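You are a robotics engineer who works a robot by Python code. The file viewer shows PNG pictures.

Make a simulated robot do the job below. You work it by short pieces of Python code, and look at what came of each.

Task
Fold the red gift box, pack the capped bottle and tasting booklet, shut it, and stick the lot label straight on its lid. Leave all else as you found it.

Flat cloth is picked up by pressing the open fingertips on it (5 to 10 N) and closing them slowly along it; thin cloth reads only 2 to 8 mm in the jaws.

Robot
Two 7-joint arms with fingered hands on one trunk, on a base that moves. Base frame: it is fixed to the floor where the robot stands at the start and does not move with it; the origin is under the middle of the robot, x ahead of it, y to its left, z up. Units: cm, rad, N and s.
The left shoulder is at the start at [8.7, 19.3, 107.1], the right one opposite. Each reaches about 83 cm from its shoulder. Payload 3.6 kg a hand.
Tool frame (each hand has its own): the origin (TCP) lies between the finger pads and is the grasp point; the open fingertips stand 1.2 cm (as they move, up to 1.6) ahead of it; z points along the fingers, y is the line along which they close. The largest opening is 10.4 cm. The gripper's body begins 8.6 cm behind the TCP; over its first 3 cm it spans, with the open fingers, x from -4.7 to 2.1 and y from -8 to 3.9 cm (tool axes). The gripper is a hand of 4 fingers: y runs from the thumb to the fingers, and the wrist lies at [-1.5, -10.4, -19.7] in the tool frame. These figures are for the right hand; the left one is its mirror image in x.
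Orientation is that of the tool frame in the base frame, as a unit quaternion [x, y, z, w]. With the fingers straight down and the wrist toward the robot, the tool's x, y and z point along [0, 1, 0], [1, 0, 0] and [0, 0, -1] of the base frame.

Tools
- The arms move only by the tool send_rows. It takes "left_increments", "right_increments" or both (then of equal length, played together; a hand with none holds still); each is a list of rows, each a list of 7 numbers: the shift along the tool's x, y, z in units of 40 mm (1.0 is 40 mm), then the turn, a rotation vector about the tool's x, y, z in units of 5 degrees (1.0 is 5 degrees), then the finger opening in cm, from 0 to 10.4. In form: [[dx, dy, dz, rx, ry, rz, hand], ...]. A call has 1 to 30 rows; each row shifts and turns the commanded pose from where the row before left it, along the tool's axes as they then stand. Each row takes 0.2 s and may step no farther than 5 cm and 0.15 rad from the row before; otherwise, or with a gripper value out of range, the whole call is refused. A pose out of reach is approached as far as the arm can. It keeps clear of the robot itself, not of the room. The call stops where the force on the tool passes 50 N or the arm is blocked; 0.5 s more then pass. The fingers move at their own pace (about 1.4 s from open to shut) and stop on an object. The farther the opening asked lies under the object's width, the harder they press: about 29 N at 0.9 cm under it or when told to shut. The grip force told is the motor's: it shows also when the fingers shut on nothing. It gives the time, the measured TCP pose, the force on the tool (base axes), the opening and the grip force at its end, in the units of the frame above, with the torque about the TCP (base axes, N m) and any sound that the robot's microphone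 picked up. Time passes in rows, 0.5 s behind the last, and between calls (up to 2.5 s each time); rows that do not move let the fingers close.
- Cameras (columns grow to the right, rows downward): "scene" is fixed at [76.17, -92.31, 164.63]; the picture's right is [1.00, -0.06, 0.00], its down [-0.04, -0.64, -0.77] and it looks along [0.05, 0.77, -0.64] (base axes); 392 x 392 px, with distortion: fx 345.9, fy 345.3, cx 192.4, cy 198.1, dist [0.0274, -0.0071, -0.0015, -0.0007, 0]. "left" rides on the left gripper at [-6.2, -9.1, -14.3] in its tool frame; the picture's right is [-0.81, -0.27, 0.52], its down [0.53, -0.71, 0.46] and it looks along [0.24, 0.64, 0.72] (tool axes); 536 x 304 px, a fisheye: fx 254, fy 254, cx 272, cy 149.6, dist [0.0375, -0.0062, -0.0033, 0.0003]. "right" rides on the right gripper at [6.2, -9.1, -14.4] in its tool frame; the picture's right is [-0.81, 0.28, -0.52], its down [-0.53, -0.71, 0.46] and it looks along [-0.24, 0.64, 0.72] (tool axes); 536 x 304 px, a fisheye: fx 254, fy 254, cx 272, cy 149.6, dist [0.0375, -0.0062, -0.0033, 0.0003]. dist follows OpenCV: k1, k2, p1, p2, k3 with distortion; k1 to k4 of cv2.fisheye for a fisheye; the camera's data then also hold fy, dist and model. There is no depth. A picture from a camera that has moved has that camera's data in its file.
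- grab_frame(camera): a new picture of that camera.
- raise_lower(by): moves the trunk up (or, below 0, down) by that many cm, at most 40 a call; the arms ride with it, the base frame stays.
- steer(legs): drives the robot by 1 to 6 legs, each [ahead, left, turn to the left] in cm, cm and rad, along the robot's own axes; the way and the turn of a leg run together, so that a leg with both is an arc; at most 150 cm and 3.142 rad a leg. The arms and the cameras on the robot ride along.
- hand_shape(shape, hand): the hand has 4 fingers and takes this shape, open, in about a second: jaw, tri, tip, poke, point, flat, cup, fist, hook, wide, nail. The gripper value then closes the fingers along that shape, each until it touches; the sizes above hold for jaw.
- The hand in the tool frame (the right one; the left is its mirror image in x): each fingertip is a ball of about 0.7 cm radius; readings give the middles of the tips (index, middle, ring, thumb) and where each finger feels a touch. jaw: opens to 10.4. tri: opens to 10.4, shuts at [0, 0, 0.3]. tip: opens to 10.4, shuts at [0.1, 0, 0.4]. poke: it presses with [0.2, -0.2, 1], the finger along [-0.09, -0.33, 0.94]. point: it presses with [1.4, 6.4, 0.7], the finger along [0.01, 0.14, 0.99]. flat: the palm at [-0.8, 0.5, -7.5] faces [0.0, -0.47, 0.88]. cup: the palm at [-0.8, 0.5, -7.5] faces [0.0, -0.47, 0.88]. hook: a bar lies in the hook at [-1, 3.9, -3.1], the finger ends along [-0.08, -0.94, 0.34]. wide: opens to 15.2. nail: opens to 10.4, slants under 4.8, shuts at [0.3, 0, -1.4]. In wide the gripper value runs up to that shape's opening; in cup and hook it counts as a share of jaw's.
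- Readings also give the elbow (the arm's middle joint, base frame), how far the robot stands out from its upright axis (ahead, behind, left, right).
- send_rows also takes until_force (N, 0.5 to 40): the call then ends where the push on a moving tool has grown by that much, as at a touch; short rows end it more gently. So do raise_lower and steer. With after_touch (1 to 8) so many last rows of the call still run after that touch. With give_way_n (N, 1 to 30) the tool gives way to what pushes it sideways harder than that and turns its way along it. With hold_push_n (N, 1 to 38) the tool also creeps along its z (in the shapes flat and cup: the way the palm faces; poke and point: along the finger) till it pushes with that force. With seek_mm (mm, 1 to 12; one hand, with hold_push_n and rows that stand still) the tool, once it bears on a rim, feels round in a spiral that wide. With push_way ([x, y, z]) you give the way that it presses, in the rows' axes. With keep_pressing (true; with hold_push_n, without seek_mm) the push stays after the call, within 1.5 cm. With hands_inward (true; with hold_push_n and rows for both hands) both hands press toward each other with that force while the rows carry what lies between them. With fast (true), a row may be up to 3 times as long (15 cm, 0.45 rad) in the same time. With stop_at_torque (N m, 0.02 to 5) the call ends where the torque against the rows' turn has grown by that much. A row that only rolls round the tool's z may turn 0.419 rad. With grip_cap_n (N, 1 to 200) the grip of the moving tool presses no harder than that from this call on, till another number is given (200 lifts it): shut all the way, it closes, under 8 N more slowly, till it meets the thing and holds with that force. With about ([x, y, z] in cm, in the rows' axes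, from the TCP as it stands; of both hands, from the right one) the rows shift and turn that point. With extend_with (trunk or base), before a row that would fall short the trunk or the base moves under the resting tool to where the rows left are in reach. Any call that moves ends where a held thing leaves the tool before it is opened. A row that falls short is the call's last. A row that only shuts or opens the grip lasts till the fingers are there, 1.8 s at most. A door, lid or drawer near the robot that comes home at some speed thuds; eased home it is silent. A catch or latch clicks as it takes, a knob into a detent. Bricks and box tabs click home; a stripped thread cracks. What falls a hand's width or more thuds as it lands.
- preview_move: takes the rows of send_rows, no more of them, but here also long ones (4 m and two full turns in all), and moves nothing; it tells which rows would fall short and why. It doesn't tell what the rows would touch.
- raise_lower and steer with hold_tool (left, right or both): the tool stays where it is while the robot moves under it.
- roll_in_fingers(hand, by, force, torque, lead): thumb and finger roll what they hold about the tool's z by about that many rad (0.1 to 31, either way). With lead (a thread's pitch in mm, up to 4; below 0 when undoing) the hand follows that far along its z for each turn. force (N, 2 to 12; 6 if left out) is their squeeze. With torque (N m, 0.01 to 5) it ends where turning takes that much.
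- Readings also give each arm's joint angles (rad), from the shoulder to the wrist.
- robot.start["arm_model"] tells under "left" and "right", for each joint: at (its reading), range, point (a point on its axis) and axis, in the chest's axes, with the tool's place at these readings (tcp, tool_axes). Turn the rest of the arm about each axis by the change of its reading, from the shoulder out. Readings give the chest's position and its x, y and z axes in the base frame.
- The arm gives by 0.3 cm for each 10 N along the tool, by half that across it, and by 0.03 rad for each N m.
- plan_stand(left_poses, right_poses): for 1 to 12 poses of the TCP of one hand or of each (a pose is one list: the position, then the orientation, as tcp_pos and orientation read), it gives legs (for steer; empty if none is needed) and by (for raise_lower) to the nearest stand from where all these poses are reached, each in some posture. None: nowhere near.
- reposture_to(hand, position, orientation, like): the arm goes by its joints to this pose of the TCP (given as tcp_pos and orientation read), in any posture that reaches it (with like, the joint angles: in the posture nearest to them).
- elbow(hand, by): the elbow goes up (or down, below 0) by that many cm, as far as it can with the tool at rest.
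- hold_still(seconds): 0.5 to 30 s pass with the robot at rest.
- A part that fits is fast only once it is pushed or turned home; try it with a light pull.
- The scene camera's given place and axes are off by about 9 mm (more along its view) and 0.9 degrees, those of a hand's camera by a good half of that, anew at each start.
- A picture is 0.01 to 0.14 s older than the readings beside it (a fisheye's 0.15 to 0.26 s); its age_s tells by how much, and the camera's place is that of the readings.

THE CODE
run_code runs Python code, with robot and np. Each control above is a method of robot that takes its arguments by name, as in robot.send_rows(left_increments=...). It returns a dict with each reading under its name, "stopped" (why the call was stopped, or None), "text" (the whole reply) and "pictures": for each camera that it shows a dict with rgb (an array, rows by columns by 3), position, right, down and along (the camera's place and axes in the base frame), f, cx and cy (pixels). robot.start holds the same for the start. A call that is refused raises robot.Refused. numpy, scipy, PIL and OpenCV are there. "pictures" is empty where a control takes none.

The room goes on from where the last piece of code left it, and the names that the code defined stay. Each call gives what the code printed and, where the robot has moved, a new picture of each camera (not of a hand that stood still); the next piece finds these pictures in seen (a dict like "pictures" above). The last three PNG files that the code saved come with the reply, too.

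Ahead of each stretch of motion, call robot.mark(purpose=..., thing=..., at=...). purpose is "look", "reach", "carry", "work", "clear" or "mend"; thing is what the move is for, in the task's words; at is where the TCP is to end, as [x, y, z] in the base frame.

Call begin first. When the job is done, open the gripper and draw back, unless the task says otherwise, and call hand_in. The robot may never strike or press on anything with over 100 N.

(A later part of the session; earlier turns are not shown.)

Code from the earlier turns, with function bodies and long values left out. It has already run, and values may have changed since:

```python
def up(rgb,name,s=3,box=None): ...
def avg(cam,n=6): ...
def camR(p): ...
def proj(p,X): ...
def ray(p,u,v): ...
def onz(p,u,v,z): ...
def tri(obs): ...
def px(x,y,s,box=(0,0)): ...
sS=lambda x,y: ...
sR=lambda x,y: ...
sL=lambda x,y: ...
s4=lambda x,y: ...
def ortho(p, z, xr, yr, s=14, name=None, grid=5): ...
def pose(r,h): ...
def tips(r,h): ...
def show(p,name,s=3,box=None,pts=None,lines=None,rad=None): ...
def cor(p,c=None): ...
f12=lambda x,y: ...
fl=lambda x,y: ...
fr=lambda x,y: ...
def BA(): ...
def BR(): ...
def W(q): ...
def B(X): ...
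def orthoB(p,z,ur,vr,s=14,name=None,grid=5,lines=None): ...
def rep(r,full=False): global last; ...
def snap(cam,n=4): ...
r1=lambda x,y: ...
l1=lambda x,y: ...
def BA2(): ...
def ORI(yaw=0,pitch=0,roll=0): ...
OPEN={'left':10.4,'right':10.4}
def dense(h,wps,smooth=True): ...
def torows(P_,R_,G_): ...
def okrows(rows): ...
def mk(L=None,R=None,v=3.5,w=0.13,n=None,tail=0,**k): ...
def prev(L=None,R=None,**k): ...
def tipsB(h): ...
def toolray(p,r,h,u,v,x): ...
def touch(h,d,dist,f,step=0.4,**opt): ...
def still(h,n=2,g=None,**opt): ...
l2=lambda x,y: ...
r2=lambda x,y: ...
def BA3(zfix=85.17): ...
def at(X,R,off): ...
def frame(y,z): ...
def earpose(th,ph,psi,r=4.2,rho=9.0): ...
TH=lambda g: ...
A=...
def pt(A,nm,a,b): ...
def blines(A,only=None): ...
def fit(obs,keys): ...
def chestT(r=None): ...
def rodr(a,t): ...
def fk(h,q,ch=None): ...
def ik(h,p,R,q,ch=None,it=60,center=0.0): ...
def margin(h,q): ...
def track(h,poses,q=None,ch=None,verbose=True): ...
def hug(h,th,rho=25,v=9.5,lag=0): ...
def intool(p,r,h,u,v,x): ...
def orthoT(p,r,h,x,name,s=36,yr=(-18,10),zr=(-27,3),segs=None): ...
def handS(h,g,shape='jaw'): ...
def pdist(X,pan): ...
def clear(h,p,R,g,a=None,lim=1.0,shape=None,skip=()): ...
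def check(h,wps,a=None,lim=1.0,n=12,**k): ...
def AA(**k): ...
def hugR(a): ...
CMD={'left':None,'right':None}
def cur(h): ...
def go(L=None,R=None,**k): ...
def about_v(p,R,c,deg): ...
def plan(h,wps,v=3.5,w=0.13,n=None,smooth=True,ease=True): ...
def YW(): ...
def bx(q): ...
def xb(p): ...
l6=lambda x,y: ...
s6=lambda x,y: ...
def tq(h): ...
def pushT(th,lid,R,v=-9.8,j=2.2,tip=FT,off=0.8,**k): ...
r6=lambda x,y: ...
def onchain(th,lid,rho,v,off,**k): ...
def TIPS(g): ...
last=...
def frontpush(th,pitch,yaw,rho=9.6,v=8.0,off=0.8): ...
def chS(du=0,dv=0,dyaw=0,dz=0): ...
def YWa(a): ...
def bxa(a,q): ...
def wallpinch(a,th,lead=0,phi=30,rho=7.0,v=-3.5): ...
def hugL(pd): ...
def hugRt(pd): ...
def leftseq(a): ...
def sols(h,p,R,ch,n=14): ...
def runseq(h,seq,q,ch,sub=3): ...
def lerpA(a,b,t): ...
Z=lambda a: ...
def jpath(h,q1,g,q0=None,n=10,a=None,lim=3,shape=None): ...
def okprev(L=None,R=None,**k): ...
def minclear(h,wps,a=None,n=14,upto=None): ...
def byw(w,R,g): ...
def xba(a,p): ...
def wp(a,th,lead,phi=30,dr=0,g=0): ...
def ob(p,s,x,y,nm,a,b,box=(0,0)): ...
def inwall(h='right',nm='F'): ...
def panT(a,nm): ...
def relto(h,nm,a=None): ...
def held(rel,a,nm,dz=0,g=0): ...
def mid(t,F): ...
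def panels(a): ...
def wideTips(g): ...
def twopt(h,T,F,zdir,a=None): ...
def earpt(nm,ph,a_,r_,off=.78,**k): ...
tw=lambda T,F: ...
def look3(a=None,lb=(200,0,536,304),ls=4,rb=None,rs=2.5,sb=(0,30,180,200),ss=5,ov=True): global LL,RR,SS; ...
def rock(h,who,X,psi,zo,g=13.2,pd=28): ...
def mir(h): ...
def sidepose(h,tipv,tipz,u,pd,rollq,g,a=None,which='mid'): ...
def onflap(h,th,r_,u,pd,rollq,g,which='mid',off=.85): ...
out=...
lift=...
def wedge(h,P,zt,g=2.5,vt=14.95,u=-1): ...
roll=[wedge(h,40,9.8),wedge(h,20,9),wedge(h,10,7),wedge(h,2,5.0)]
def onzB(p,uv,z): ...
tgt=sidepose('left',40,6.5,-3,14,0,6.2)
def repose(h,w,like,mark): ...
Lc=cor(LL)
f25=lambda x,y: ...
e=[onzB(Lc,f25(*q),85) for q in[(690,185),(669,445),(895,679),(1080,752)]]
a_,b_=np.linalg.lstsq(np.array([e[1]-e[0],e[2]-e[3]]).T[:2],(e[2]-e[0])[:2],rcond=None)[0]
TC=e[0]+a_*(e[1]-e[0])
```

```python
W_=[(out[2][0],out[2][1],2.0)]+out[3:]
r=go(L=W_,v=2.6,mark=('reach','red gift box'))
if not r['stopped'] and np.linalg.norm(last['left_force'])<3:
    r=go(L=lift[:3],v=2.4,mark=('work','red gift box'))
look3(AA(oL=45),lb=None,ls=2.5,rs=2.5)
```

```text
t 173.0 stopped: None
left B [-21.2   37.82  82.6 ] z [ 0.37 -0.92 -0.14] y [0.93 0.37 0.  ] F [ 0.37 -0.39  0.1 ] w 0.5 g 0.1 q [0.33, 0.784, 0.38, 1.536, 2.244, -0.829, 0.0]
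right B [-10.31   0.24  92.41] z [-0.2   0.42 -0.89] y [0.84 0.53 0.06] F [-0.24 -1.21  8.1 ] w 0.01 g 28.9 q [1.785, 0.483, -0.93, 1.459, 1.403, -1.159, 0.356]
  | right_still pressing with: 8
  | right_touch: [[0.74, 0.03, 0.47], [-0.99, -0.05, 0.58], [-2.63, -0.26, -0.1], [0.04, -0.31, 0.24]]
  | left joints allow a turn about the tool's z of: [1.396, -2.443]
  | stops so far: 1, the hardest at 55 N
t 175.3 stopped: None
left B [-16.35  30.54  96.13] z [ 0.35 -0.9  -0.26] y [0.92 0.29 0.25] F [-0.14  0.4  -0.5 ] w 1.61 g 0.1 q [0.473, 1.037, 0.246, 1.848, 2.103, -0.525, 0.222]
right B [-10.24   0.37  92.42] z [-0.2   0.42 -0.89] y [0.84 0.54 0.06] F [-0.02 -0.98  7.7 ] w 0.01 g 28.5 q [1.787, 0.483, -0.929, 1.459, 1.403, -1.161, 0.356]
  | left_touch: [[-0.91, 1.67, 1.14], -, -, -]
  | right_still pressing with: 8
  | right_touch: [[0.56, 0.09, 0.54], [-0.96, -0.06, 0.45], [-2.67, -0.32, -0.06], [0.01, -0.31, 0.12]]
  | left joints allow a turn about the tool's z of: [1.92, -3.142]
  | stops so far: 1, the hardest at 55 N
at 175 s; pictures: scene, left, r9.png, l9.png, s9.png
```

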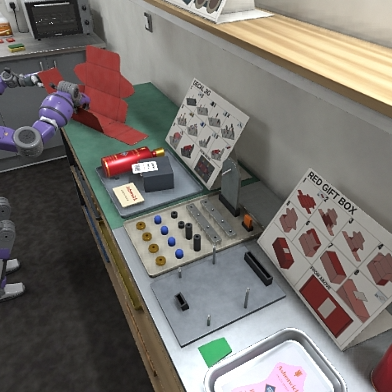

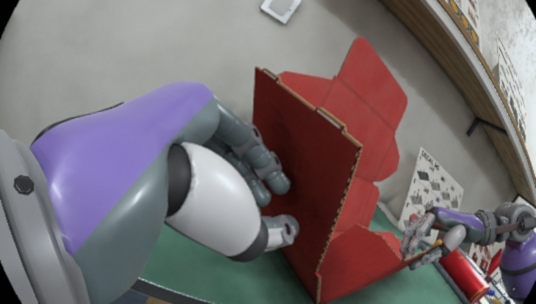

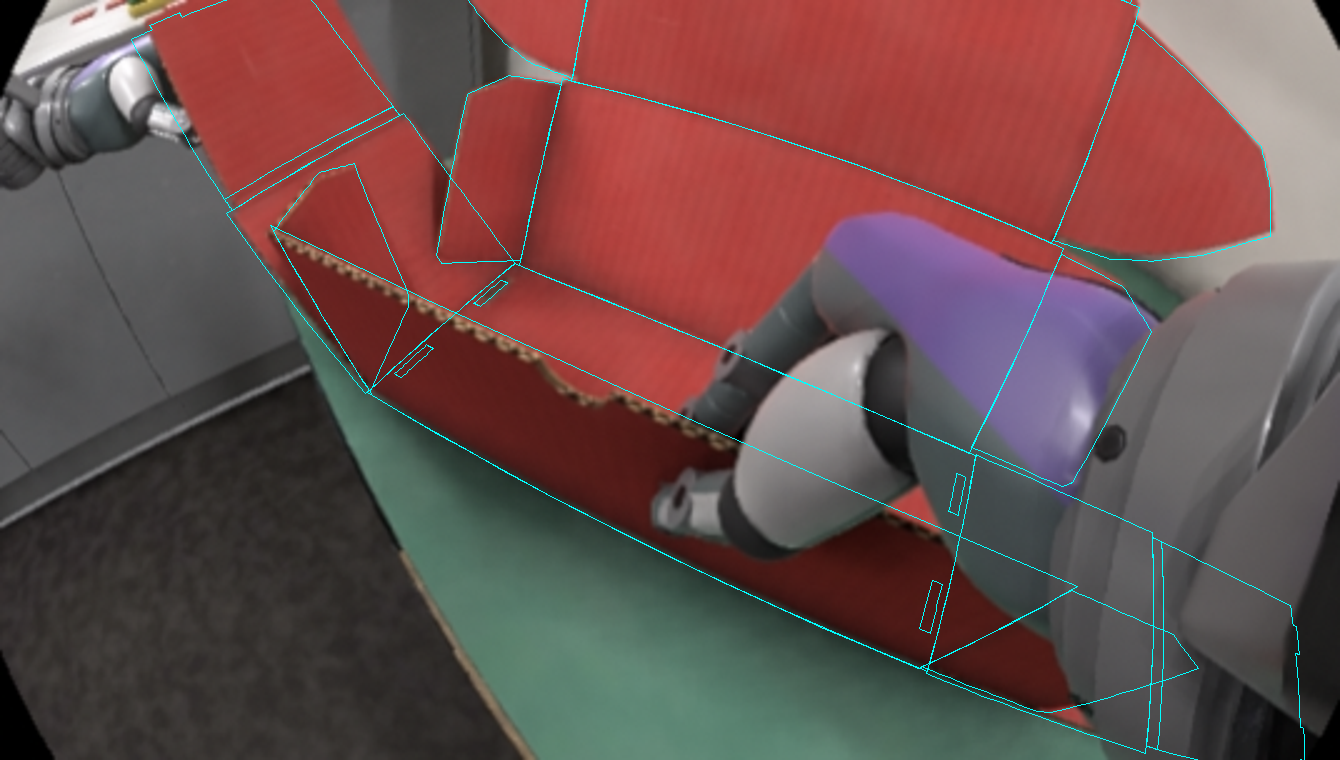

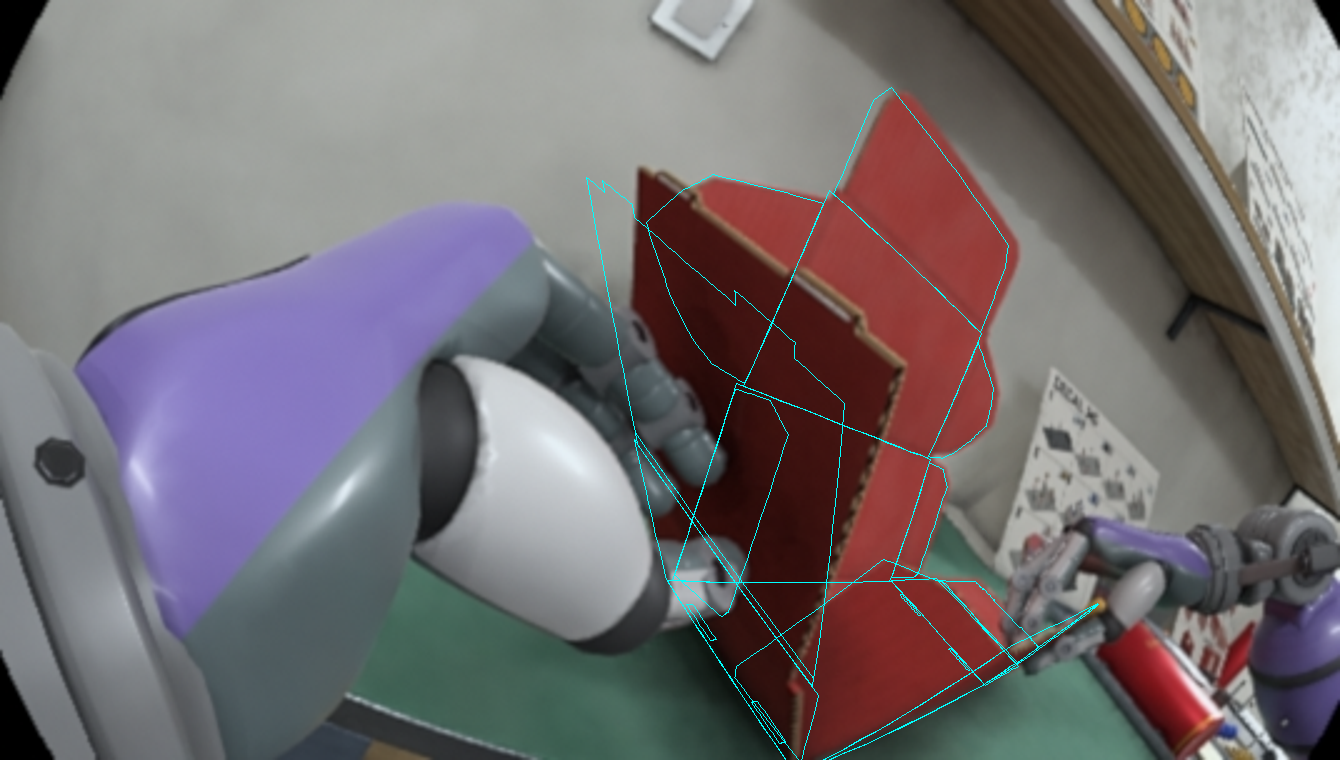

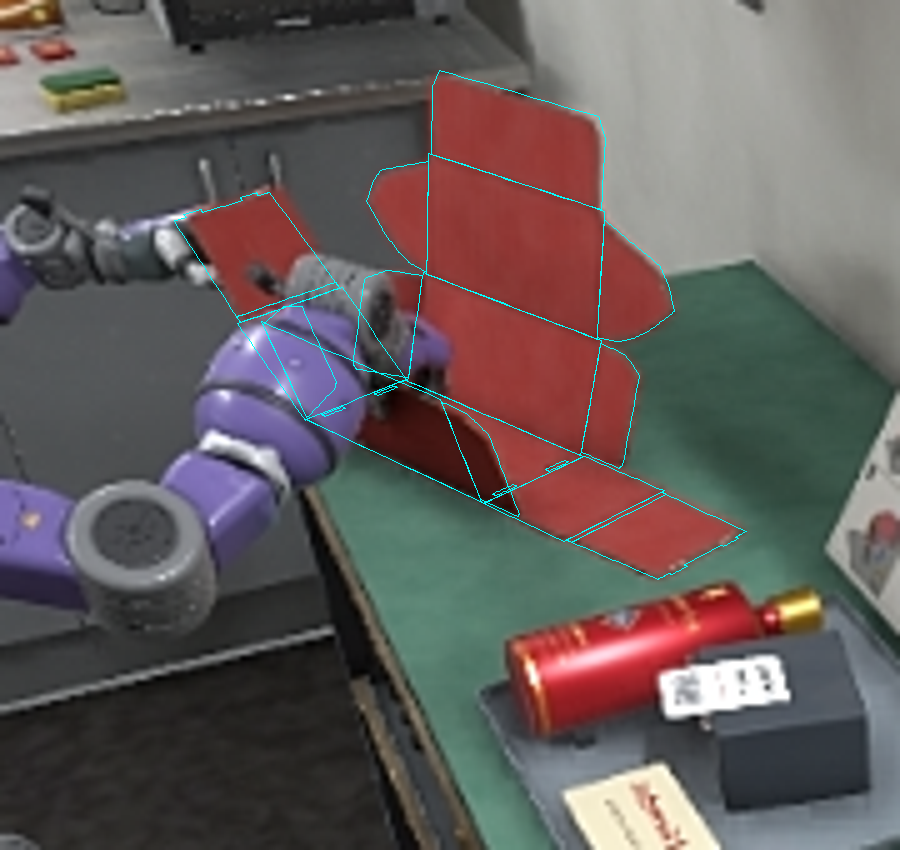

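```python
ok=okprev(L=lift[3:],v=2.2,w=0.11); print(ok)
if ok[0]:
    r=go(L=lift[3:],v=2.2,w=0.11,mark=('work','red gift box'))
    print(last['left_fingertips'],[xba(A,t) for t in tipsB('left')])
look3(AA(oL=88,sL=22,iL=22,FL=88,BL=88),lb=None,ls=2.5,rs=2.5)
```

```text
(True, 14, 'every row is in reach')
t 178.6 stopped: None
left B [-11.19  19.37  97.14] z [ 0.32 -0.81 -0.5 ] y [ 0.18 -0.46  0.87] F [-0.56  2.58  1.4 ] w 2.47 g 0.1 q [1.208, 0.581, -0.012, 1.368, 2.098, -1.267, -1.159]
right B [-10.21   0.38  92.42] z [-0.2   0.42 -0.89] y [0.84 0.54 0.06] F [-0.17 -0.36  7.1 ] w 0.01 g 29.5 q [1.785, 0.483, -0.929, 1.459, 1.403, -1.161, 0.354]
  | left_touch: [[-1.02, 1.82, 1.18], -, -, -]
  | right_still pressing with: 8
  | right_touch: [[0.61, 0.11, 0.53], [-1.0, 0.03, 0.57], [-2.73, -0.3, -0.08], [0.0, -0.32, 0.18]]
  | left joints allow a turn about the tool's z of: [1.92, -0.873]
  | stops so far: 1, the hardest at 55 N
[[-0.56, 1.76, 0.32], [1.14, 1.91, 0.41], [2.71, 2.0, -0.01], [-0.01, -2.04, 0.27]] [array([-1.61, 13.63, 13.34]), array([ 0.08, 13.47, 13.43]), array([ 1.65, 13.79, 13.73]), array([-1.04, 15.55, 10.06])]
at 179 s; pictures: scene, left, r9.png, l9.png, s9.png
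```

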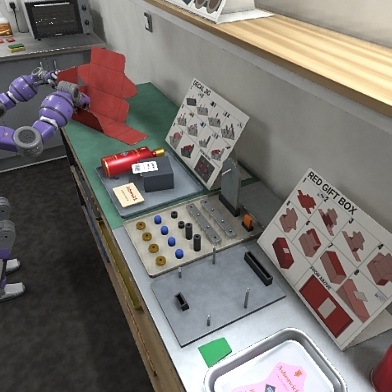

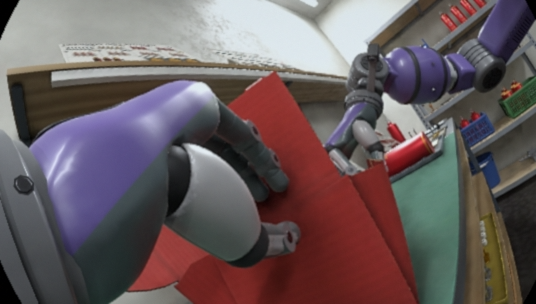

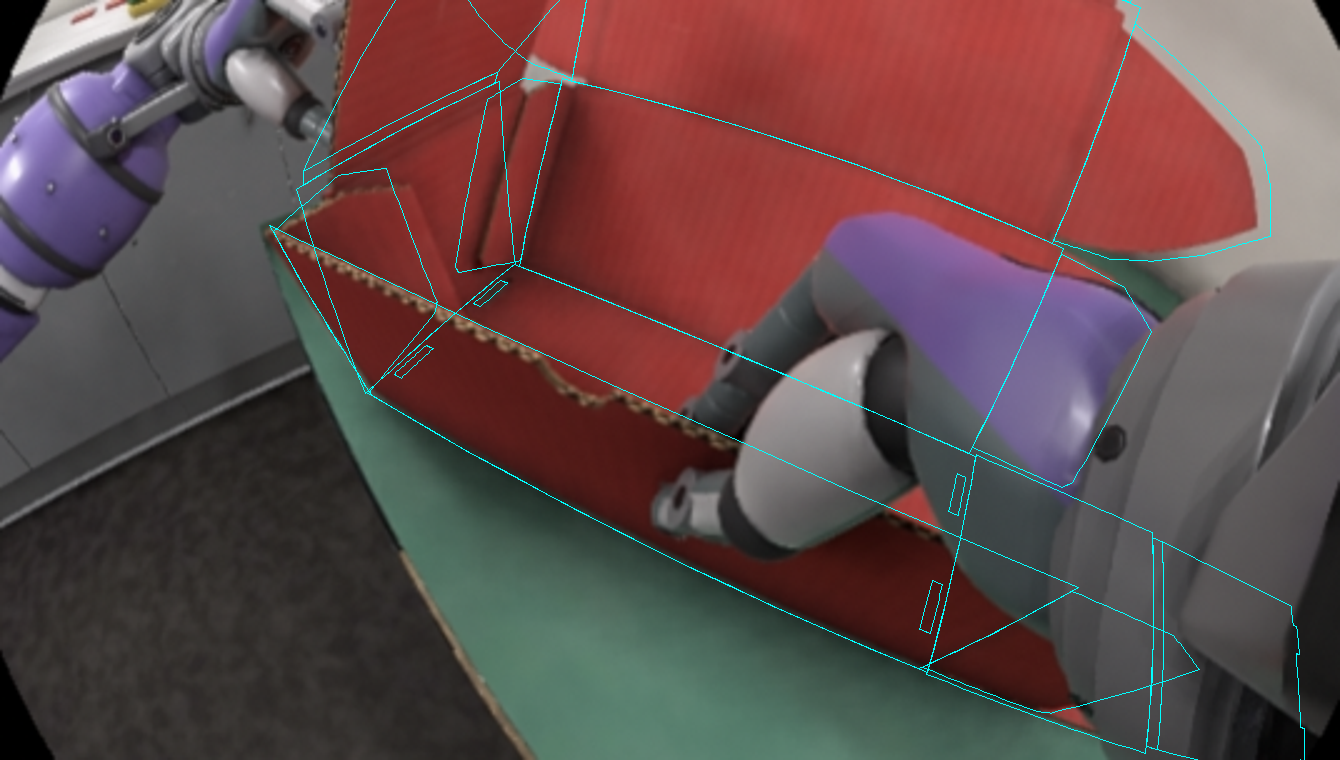

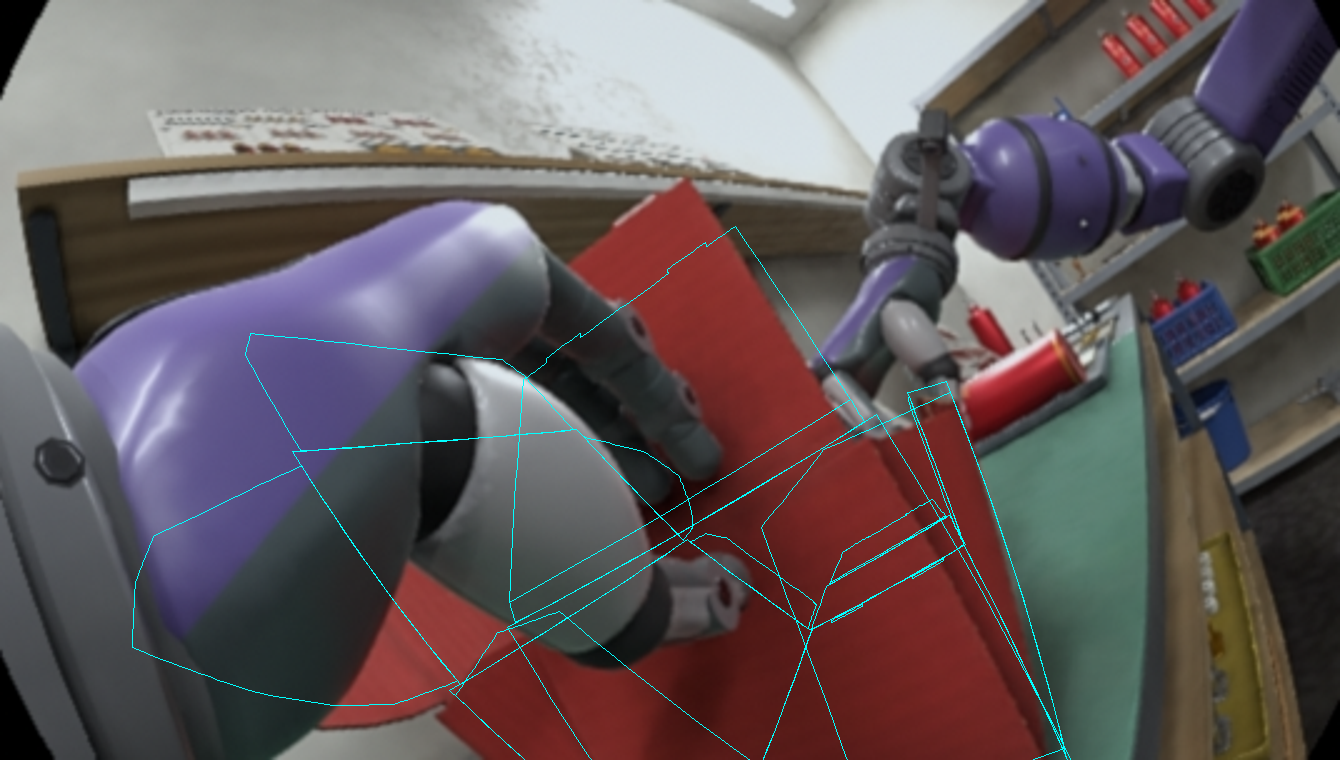

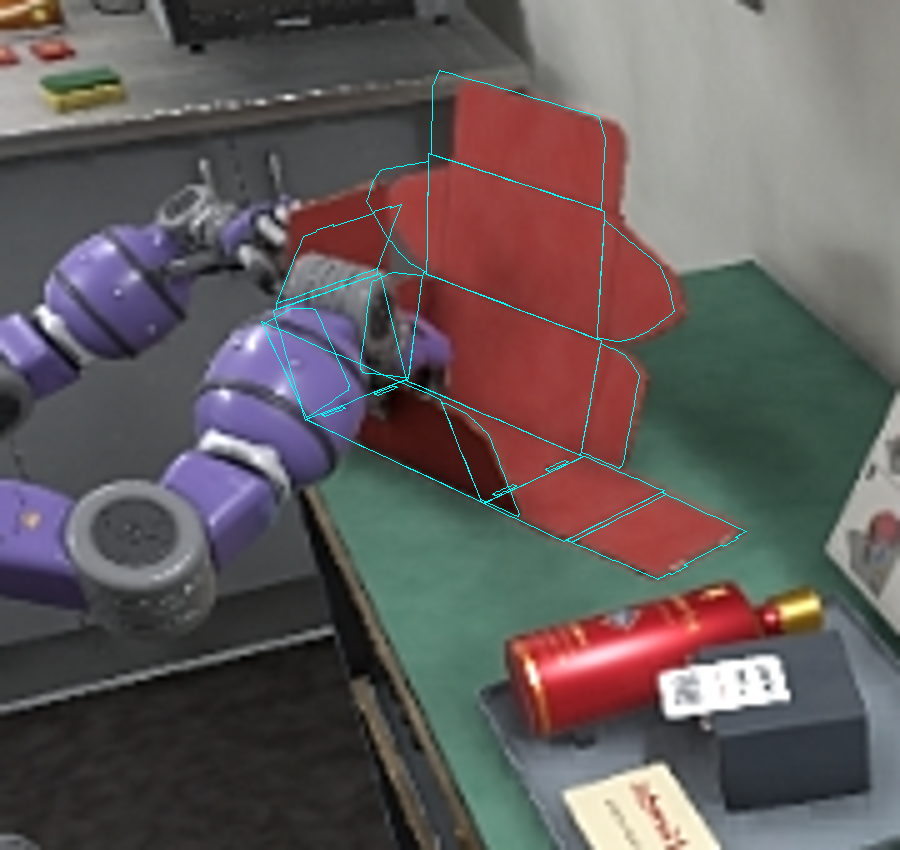

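```python
g=3.2
roll1=[wedge('left',55,10.3,g,15.15),wedge('left',41,10.1,g,15.05),wedge('left',28,9.6,g),wedge('left',17,8.7,g)]
ok=okprev(L=roll1,v=1.0,w=0.08); print(ok)
if ok[0]:
    r=go(L=roll1,v=1.0,w=0.08,mark=('work','red gift box'))
    print([xba(A,t) for t in tipsB('left')],tq('left'))
look3(AA(oL=90,sL=62,iL=62,FL=90,BL=90),lb=None,ls=2.5,rs=2.5)
```

```text
(True, 11, 'every row is in reach')
t 181.3 stopped: None
left B [-10.44  17.18  95.56] z [ 0.12 -0.28 -0.95] y [ 0.35 -0.89  0.31] F [-0.26 -2.2  12.5 ] w 3.3 g 0.0 q [1.618, 0.686, -0.471, 1.414, 1.632, -1.442, -0.719]
right B [-10.48   0.27  92.29] z [-0.19  0.42 -0.89] y [0.84 0.53 0.07] F [-3.17 -2.05  8.4 ] w 0.01 g 29.2 q [1.78, 0.485, -0.929, 1.463, 1.4, -1.155, 0.356]
  | left_touch: [[-0.61, 2.1, 0.73], [1.32, 2.67, 1.31], -, -]
  | right_still pressing with: 8
  | right_touch: [[0.52, 0.08, 0.49], [-1.01, 0.05, 0.46], [-2.73, -0.25, 0.02], [0.05, -0.29, 0.22]]
  | left joints allow a turn about the tool's z of: [1.047, -3.84]
  | stops so far: 1, the hardest at 55 N
[array([-1.7 ,  9.96, 10.77]), array([-0.11,  9.76, 10.69]), array([ 1.55, 10.17, 11.02]), array([-1.17, 14.73,  9.37])] [-0.26 -0.16 -0.07]
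at 181 s; pictures: scene, left, r9.png, l9.png, s9.png
```

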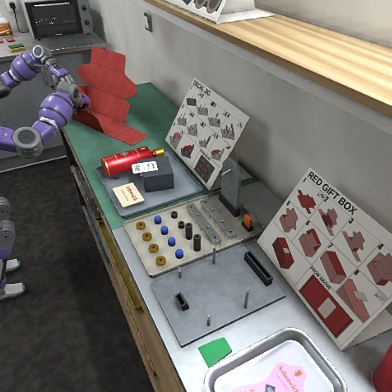

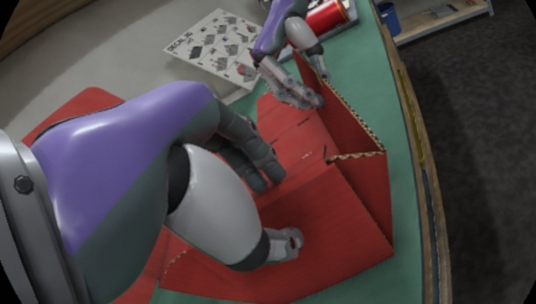

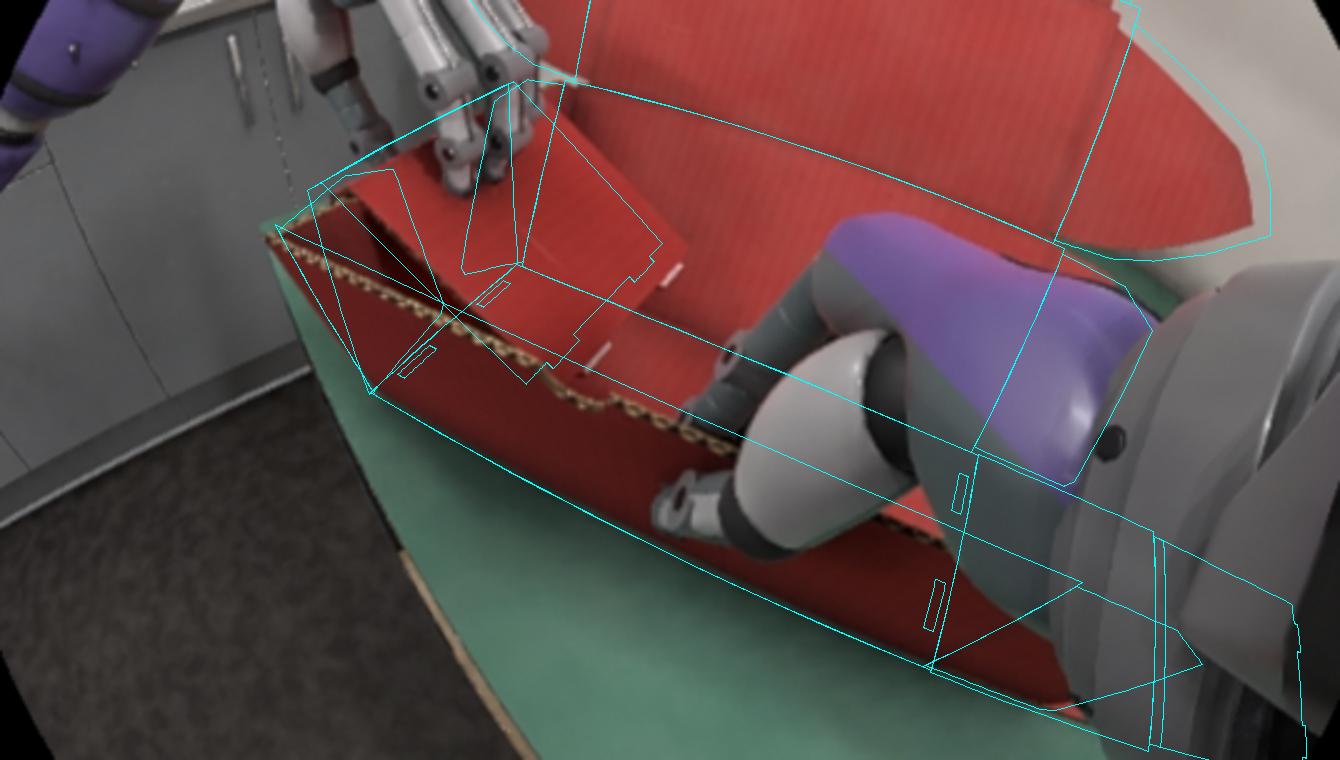

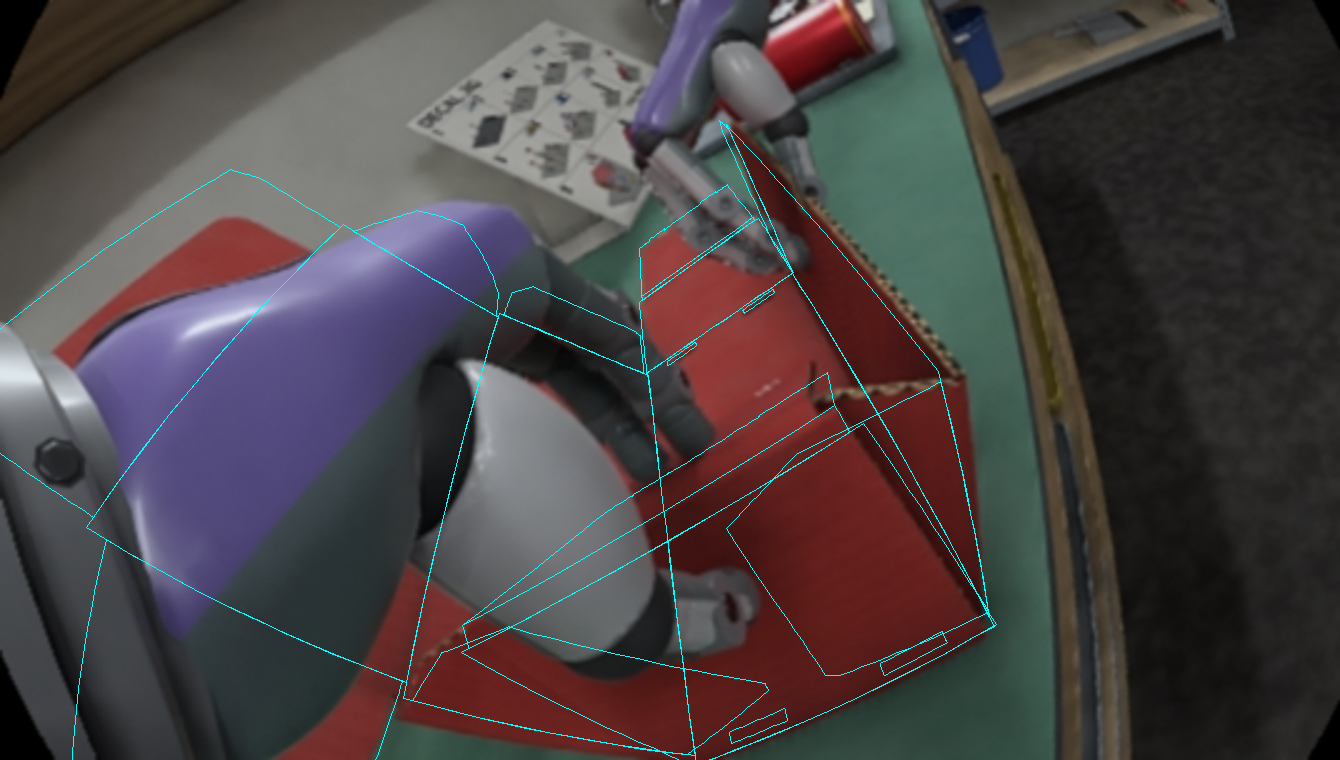

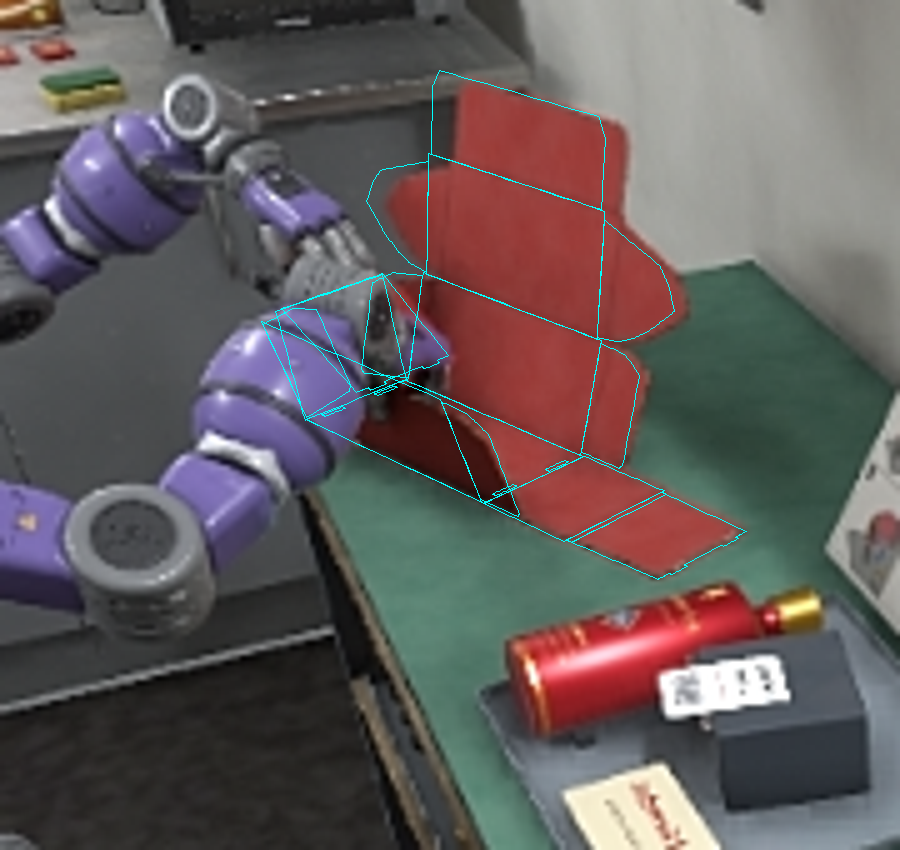

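```python
A.update(oL=96,sL=55,iL=55,FL=105,BL=105,Bk=60,F=78)
obs=[ob(RR,2.5,688,247,'iL',5.55,11.05),ob(RR,2.5,672,274,'iL',3.25,11.25),ob(RR,2.5,598,356,'iL',-3.25,11.25),ob(LL,2.5,838,412,'oL',-6.3,11.45),ob(LL,2.5,963,378,'F',13.8,11.35),ob(LL,2.5,397,712,'B',13.8,11.35),ob(LL,2.5,766,388,'iL',-3.25,11.25),ob(RR,2.5,1252,222,'dR',5.15,10.25),ob(RR,2.5,585,78,'B',13.2,11.35),ob(LL,2.5,990,622,'base',14.2,-6.25),ob(RR,2.5,265,236,'F',13.8,11.35),ob(LL,2.5,682,350,'slot-11',0,0)]
fit(obs,['du','dv','oL','sL','iL','F','Bk','lid'])
show(cor(RR),'r9.png',s=6,box=(90,10,310,180),lines=blines(A)); show(cor(LL),'l9.png',s=4,box=(130,100,430,304),lines=blines(A)); up(RR['rgb'],'s9.png',6,(90,10,310,180))
```

```text
{'du': -4.48, 'dv': 6.26, 'oL': 94.73, 'sL': 102.1, 'iL': 13.1, 'F': 75.2, 'Bk': 62.34, 'lid': 1.98} res [ 0.5  0.1 -0.4 -0.2 -0.6  0.4  0.6 -0.6 -0.4 -4.  -1.   0.  -0.9  0.1 -0.1  2.6 -1.   1.6 -0.7  4.4 -0.2 -0.3 -1.6  3. ]
at 181 s; pictures: r9.png, l9.png, s9.png
```

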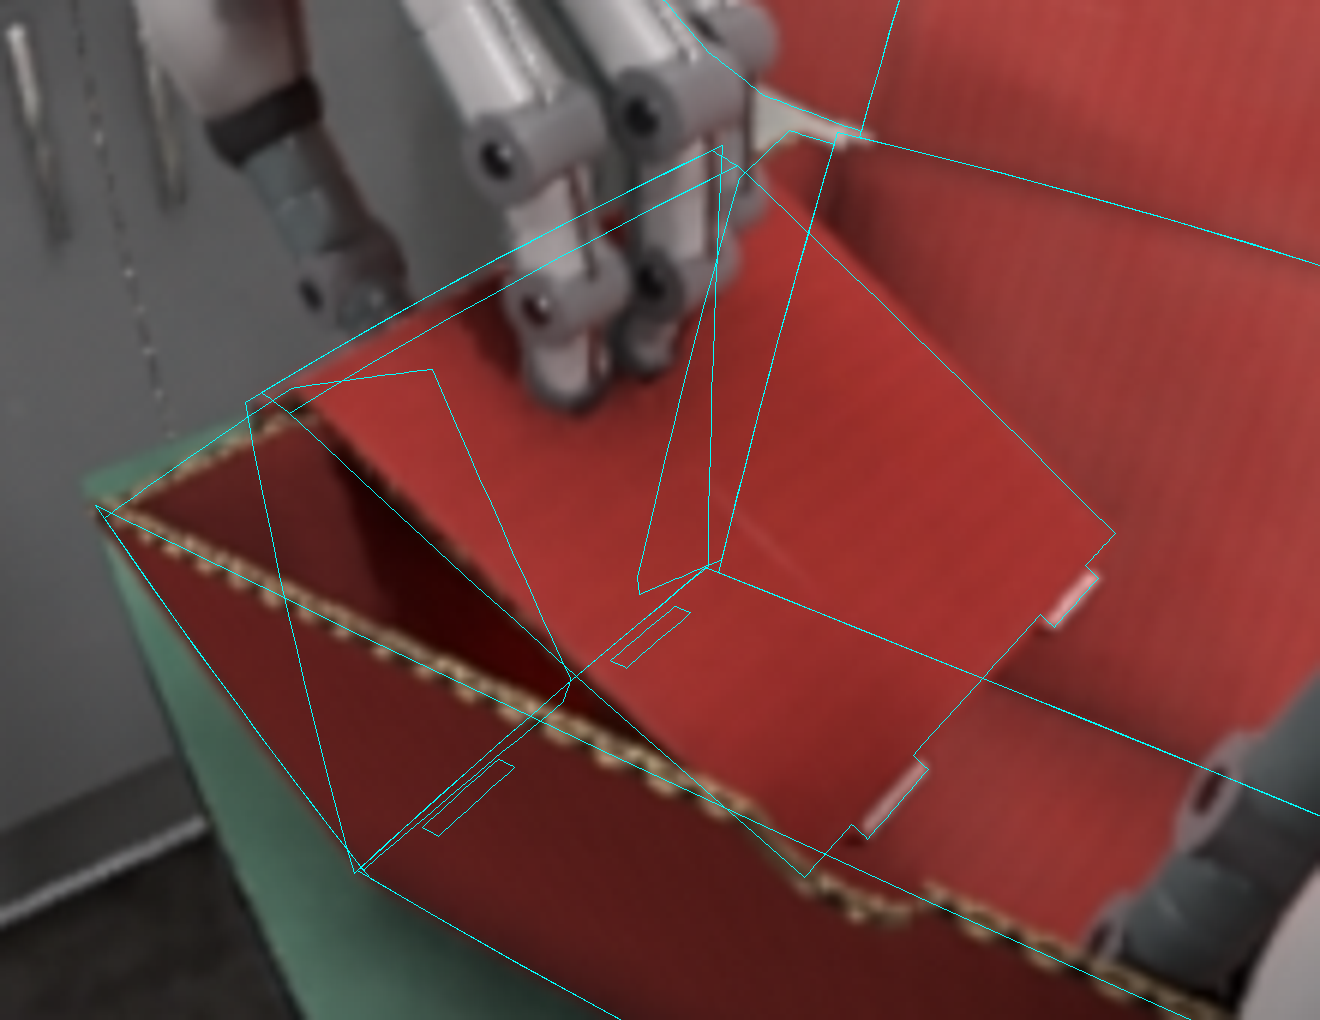

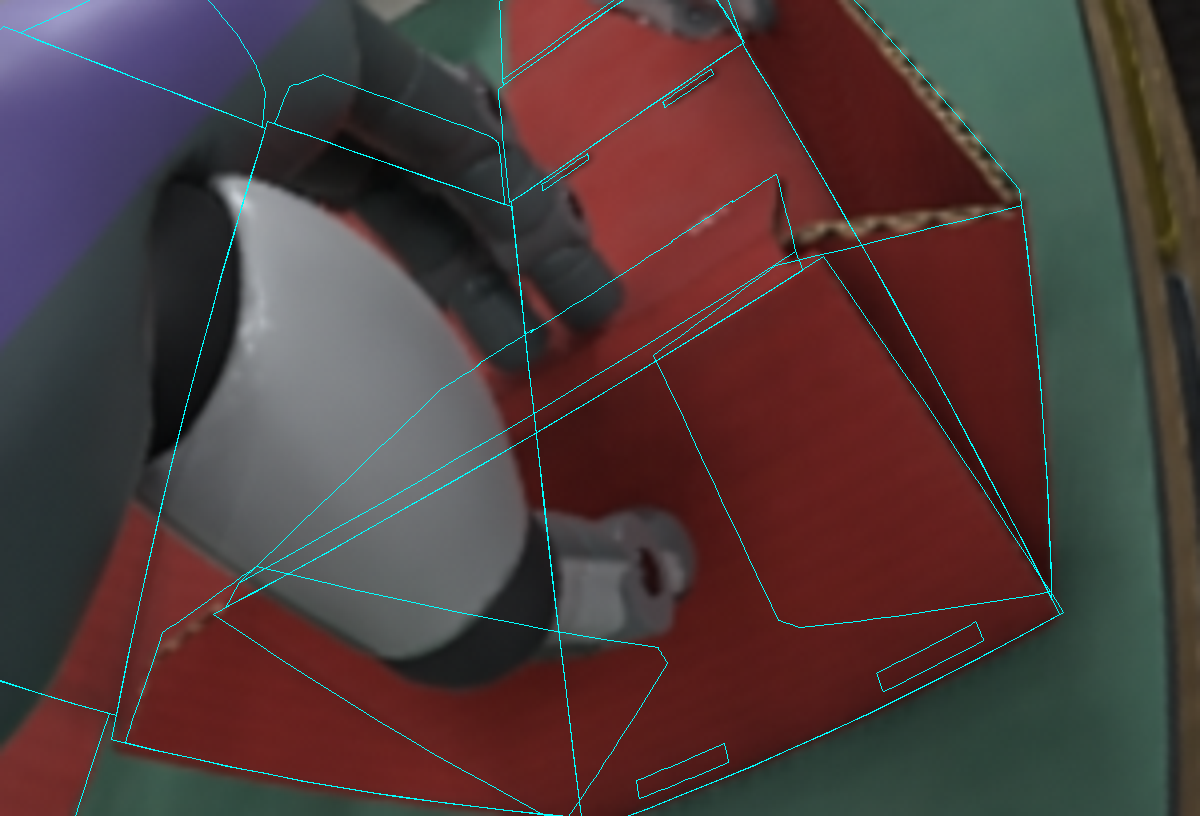

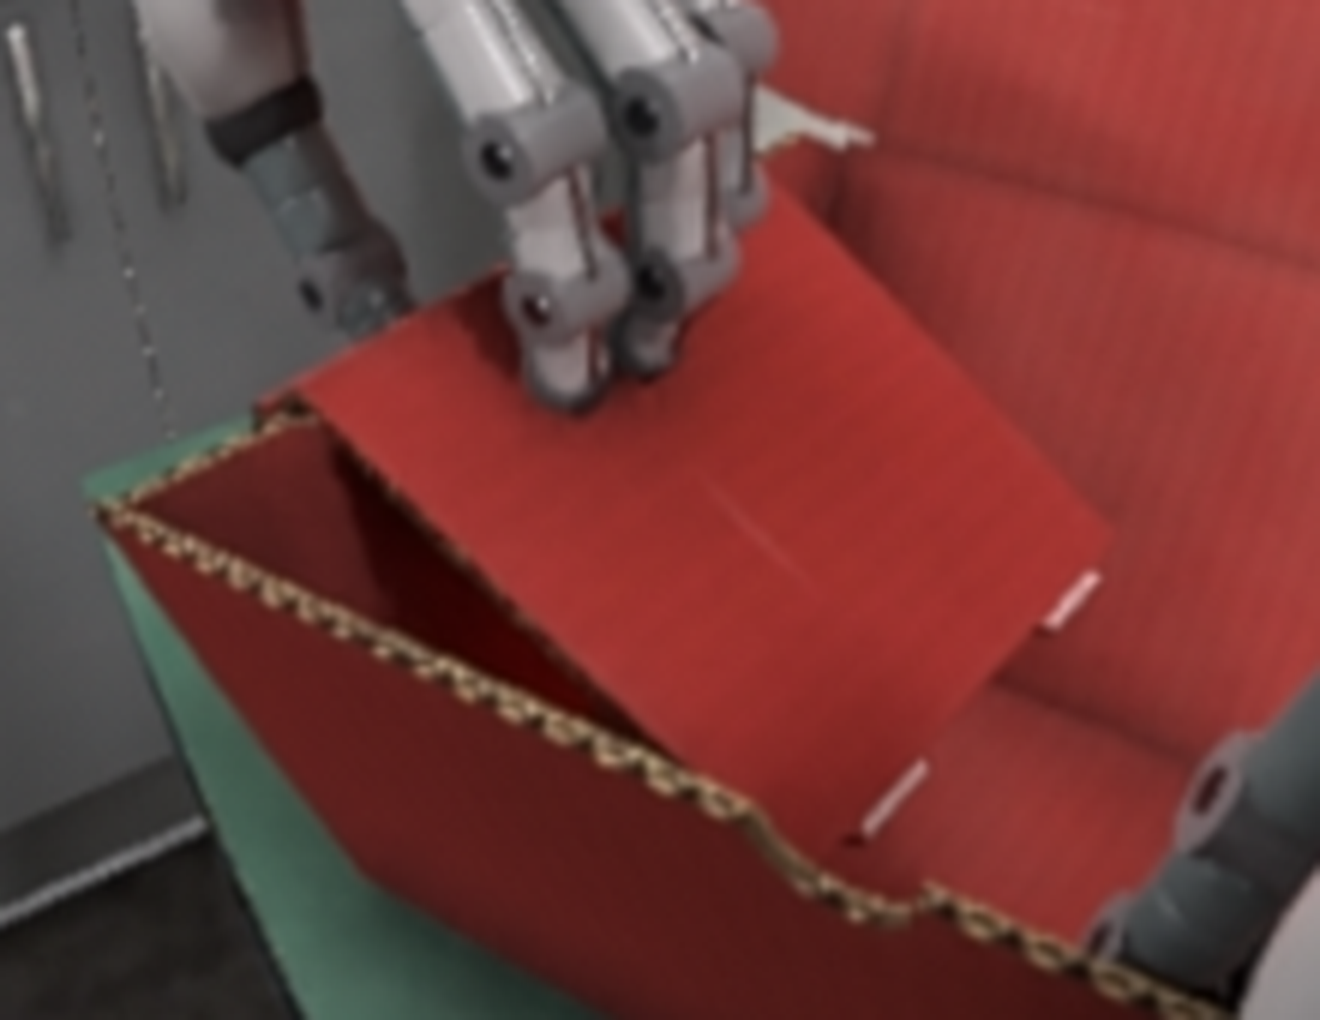

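```python
A.update(du=-4.6,dv=6.15)
w1=[wedge('left',17,9.7,g,15.1),wedge('left',16,9.5,g,15.9)]
r=go(L=w1,v=0.5,w=0.08,mark=('work','red gift box'),ease=False)
print([xba(A,t) for t in tipsB('left')],tq('left'))
w2=[wedge('left',13,8.3,g,15.7),wedge('left',9,7.0,g,15.4)]
r=go(L=w2,v=0.5,w=0.08,until_force=8,ease=False)
print([xba(A,t) for t in tipsB('left')],tq('left'))
look3(AA(oL=88,sL=80,iL=70,FL=88,BL=88),lb=(130,60,430,304),ls=4,rb=(90,10,310,180),rs=5)
```

```text
t 182.5 stopped: None
left B [-10.57  18.62  94.95] z [ 0.1  -0.25 -0.96] y [ 0.36 -0.89  0.27] F [ 1.38 -3.19  3.2 ] w 3.14 g 0.0 q [1.623, 0.703, -0.475, 1.393, 1.634, -1.475, -0.733]
right B [-10.35   0.42  92.3 ] z [-0.19  0.42 -0.89] y [0.84 0.53 0.07] F [-0.98 -0.2   7.2 ] w 0.01 g 29.0 q [1.782, 0.483, -0.93, 1.463, 1.398, -1.154, 0.356]
  | left_touch: [[-0.57, 1.9, 0.74], [1.22, 1.87, 0.84], -, -]
  | right_still pressing with: 8
  | right_touch: [[0.76, 0.12, 0.52], [-1.03, -0.04, 0.49], [-2.69, -0.25, -0.01], [0.0, -0.2, 0.11]]
  | left joints allow a turn about the tool's z of: [1.047, -3.84]
  | stops so far: 1, the hardest at 55 N
[array([-1.51, 11.38,  9.94]), array([ 0.17, 11.41, 10.05]), array([ 1.79, 11.48, 10.31]), array([-0.96, 16.09,  8.83])] [-0.05 -0.08 -0.02]
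t 184.1 stopped: None
left B [-10.43  18.06  93.21] z [ 0.06 -0.15 -0.99] y [ 0.36 -0.92  0.16] F [ 0.25 -2.77  3.7 ] w 3.24 g 0.1 q [1.665, 0.67, -0.553, 1.374, 1.555, -1.515, -0.705]
right B [-10.36   0.42  92.29] z [-0.19  0.42 -0.89] y [0.84 0.53 0.07] F [0.53 0.19 6.6 ] w 0.01 g 28.9 q [1.782, 0.482, -0.93, 1.461, 1.398, -1.154, 0.356]
  | left_touch: [[-0.58, 1.8, 0.66], [1.11, 1.74, 0.58], -, -]
  | right_still pressing with: 8
  | right_touch: [[0.6, 0.12, 0.5], [-1.1, -0.01, 0.43], [-2.59, -0.25, 0.03], [0.03, -0.36, 0.23]]
  | left joints allow a turn about the tool's z of: [1.047, -3.665]
  | stops so far: 1, the hardest at 55 N
[array([-1.57, 10.86,  8.04]), array([ 0.08, 10.82,  8.03]), array([ 1.7 , 10.86,  8.29]), array([-1.03, 15.61,  7.37])] [-0.06 -0.04  0.02]
at 184 s; pictures: scene, left, r9.png, l9.png, s9.png
```

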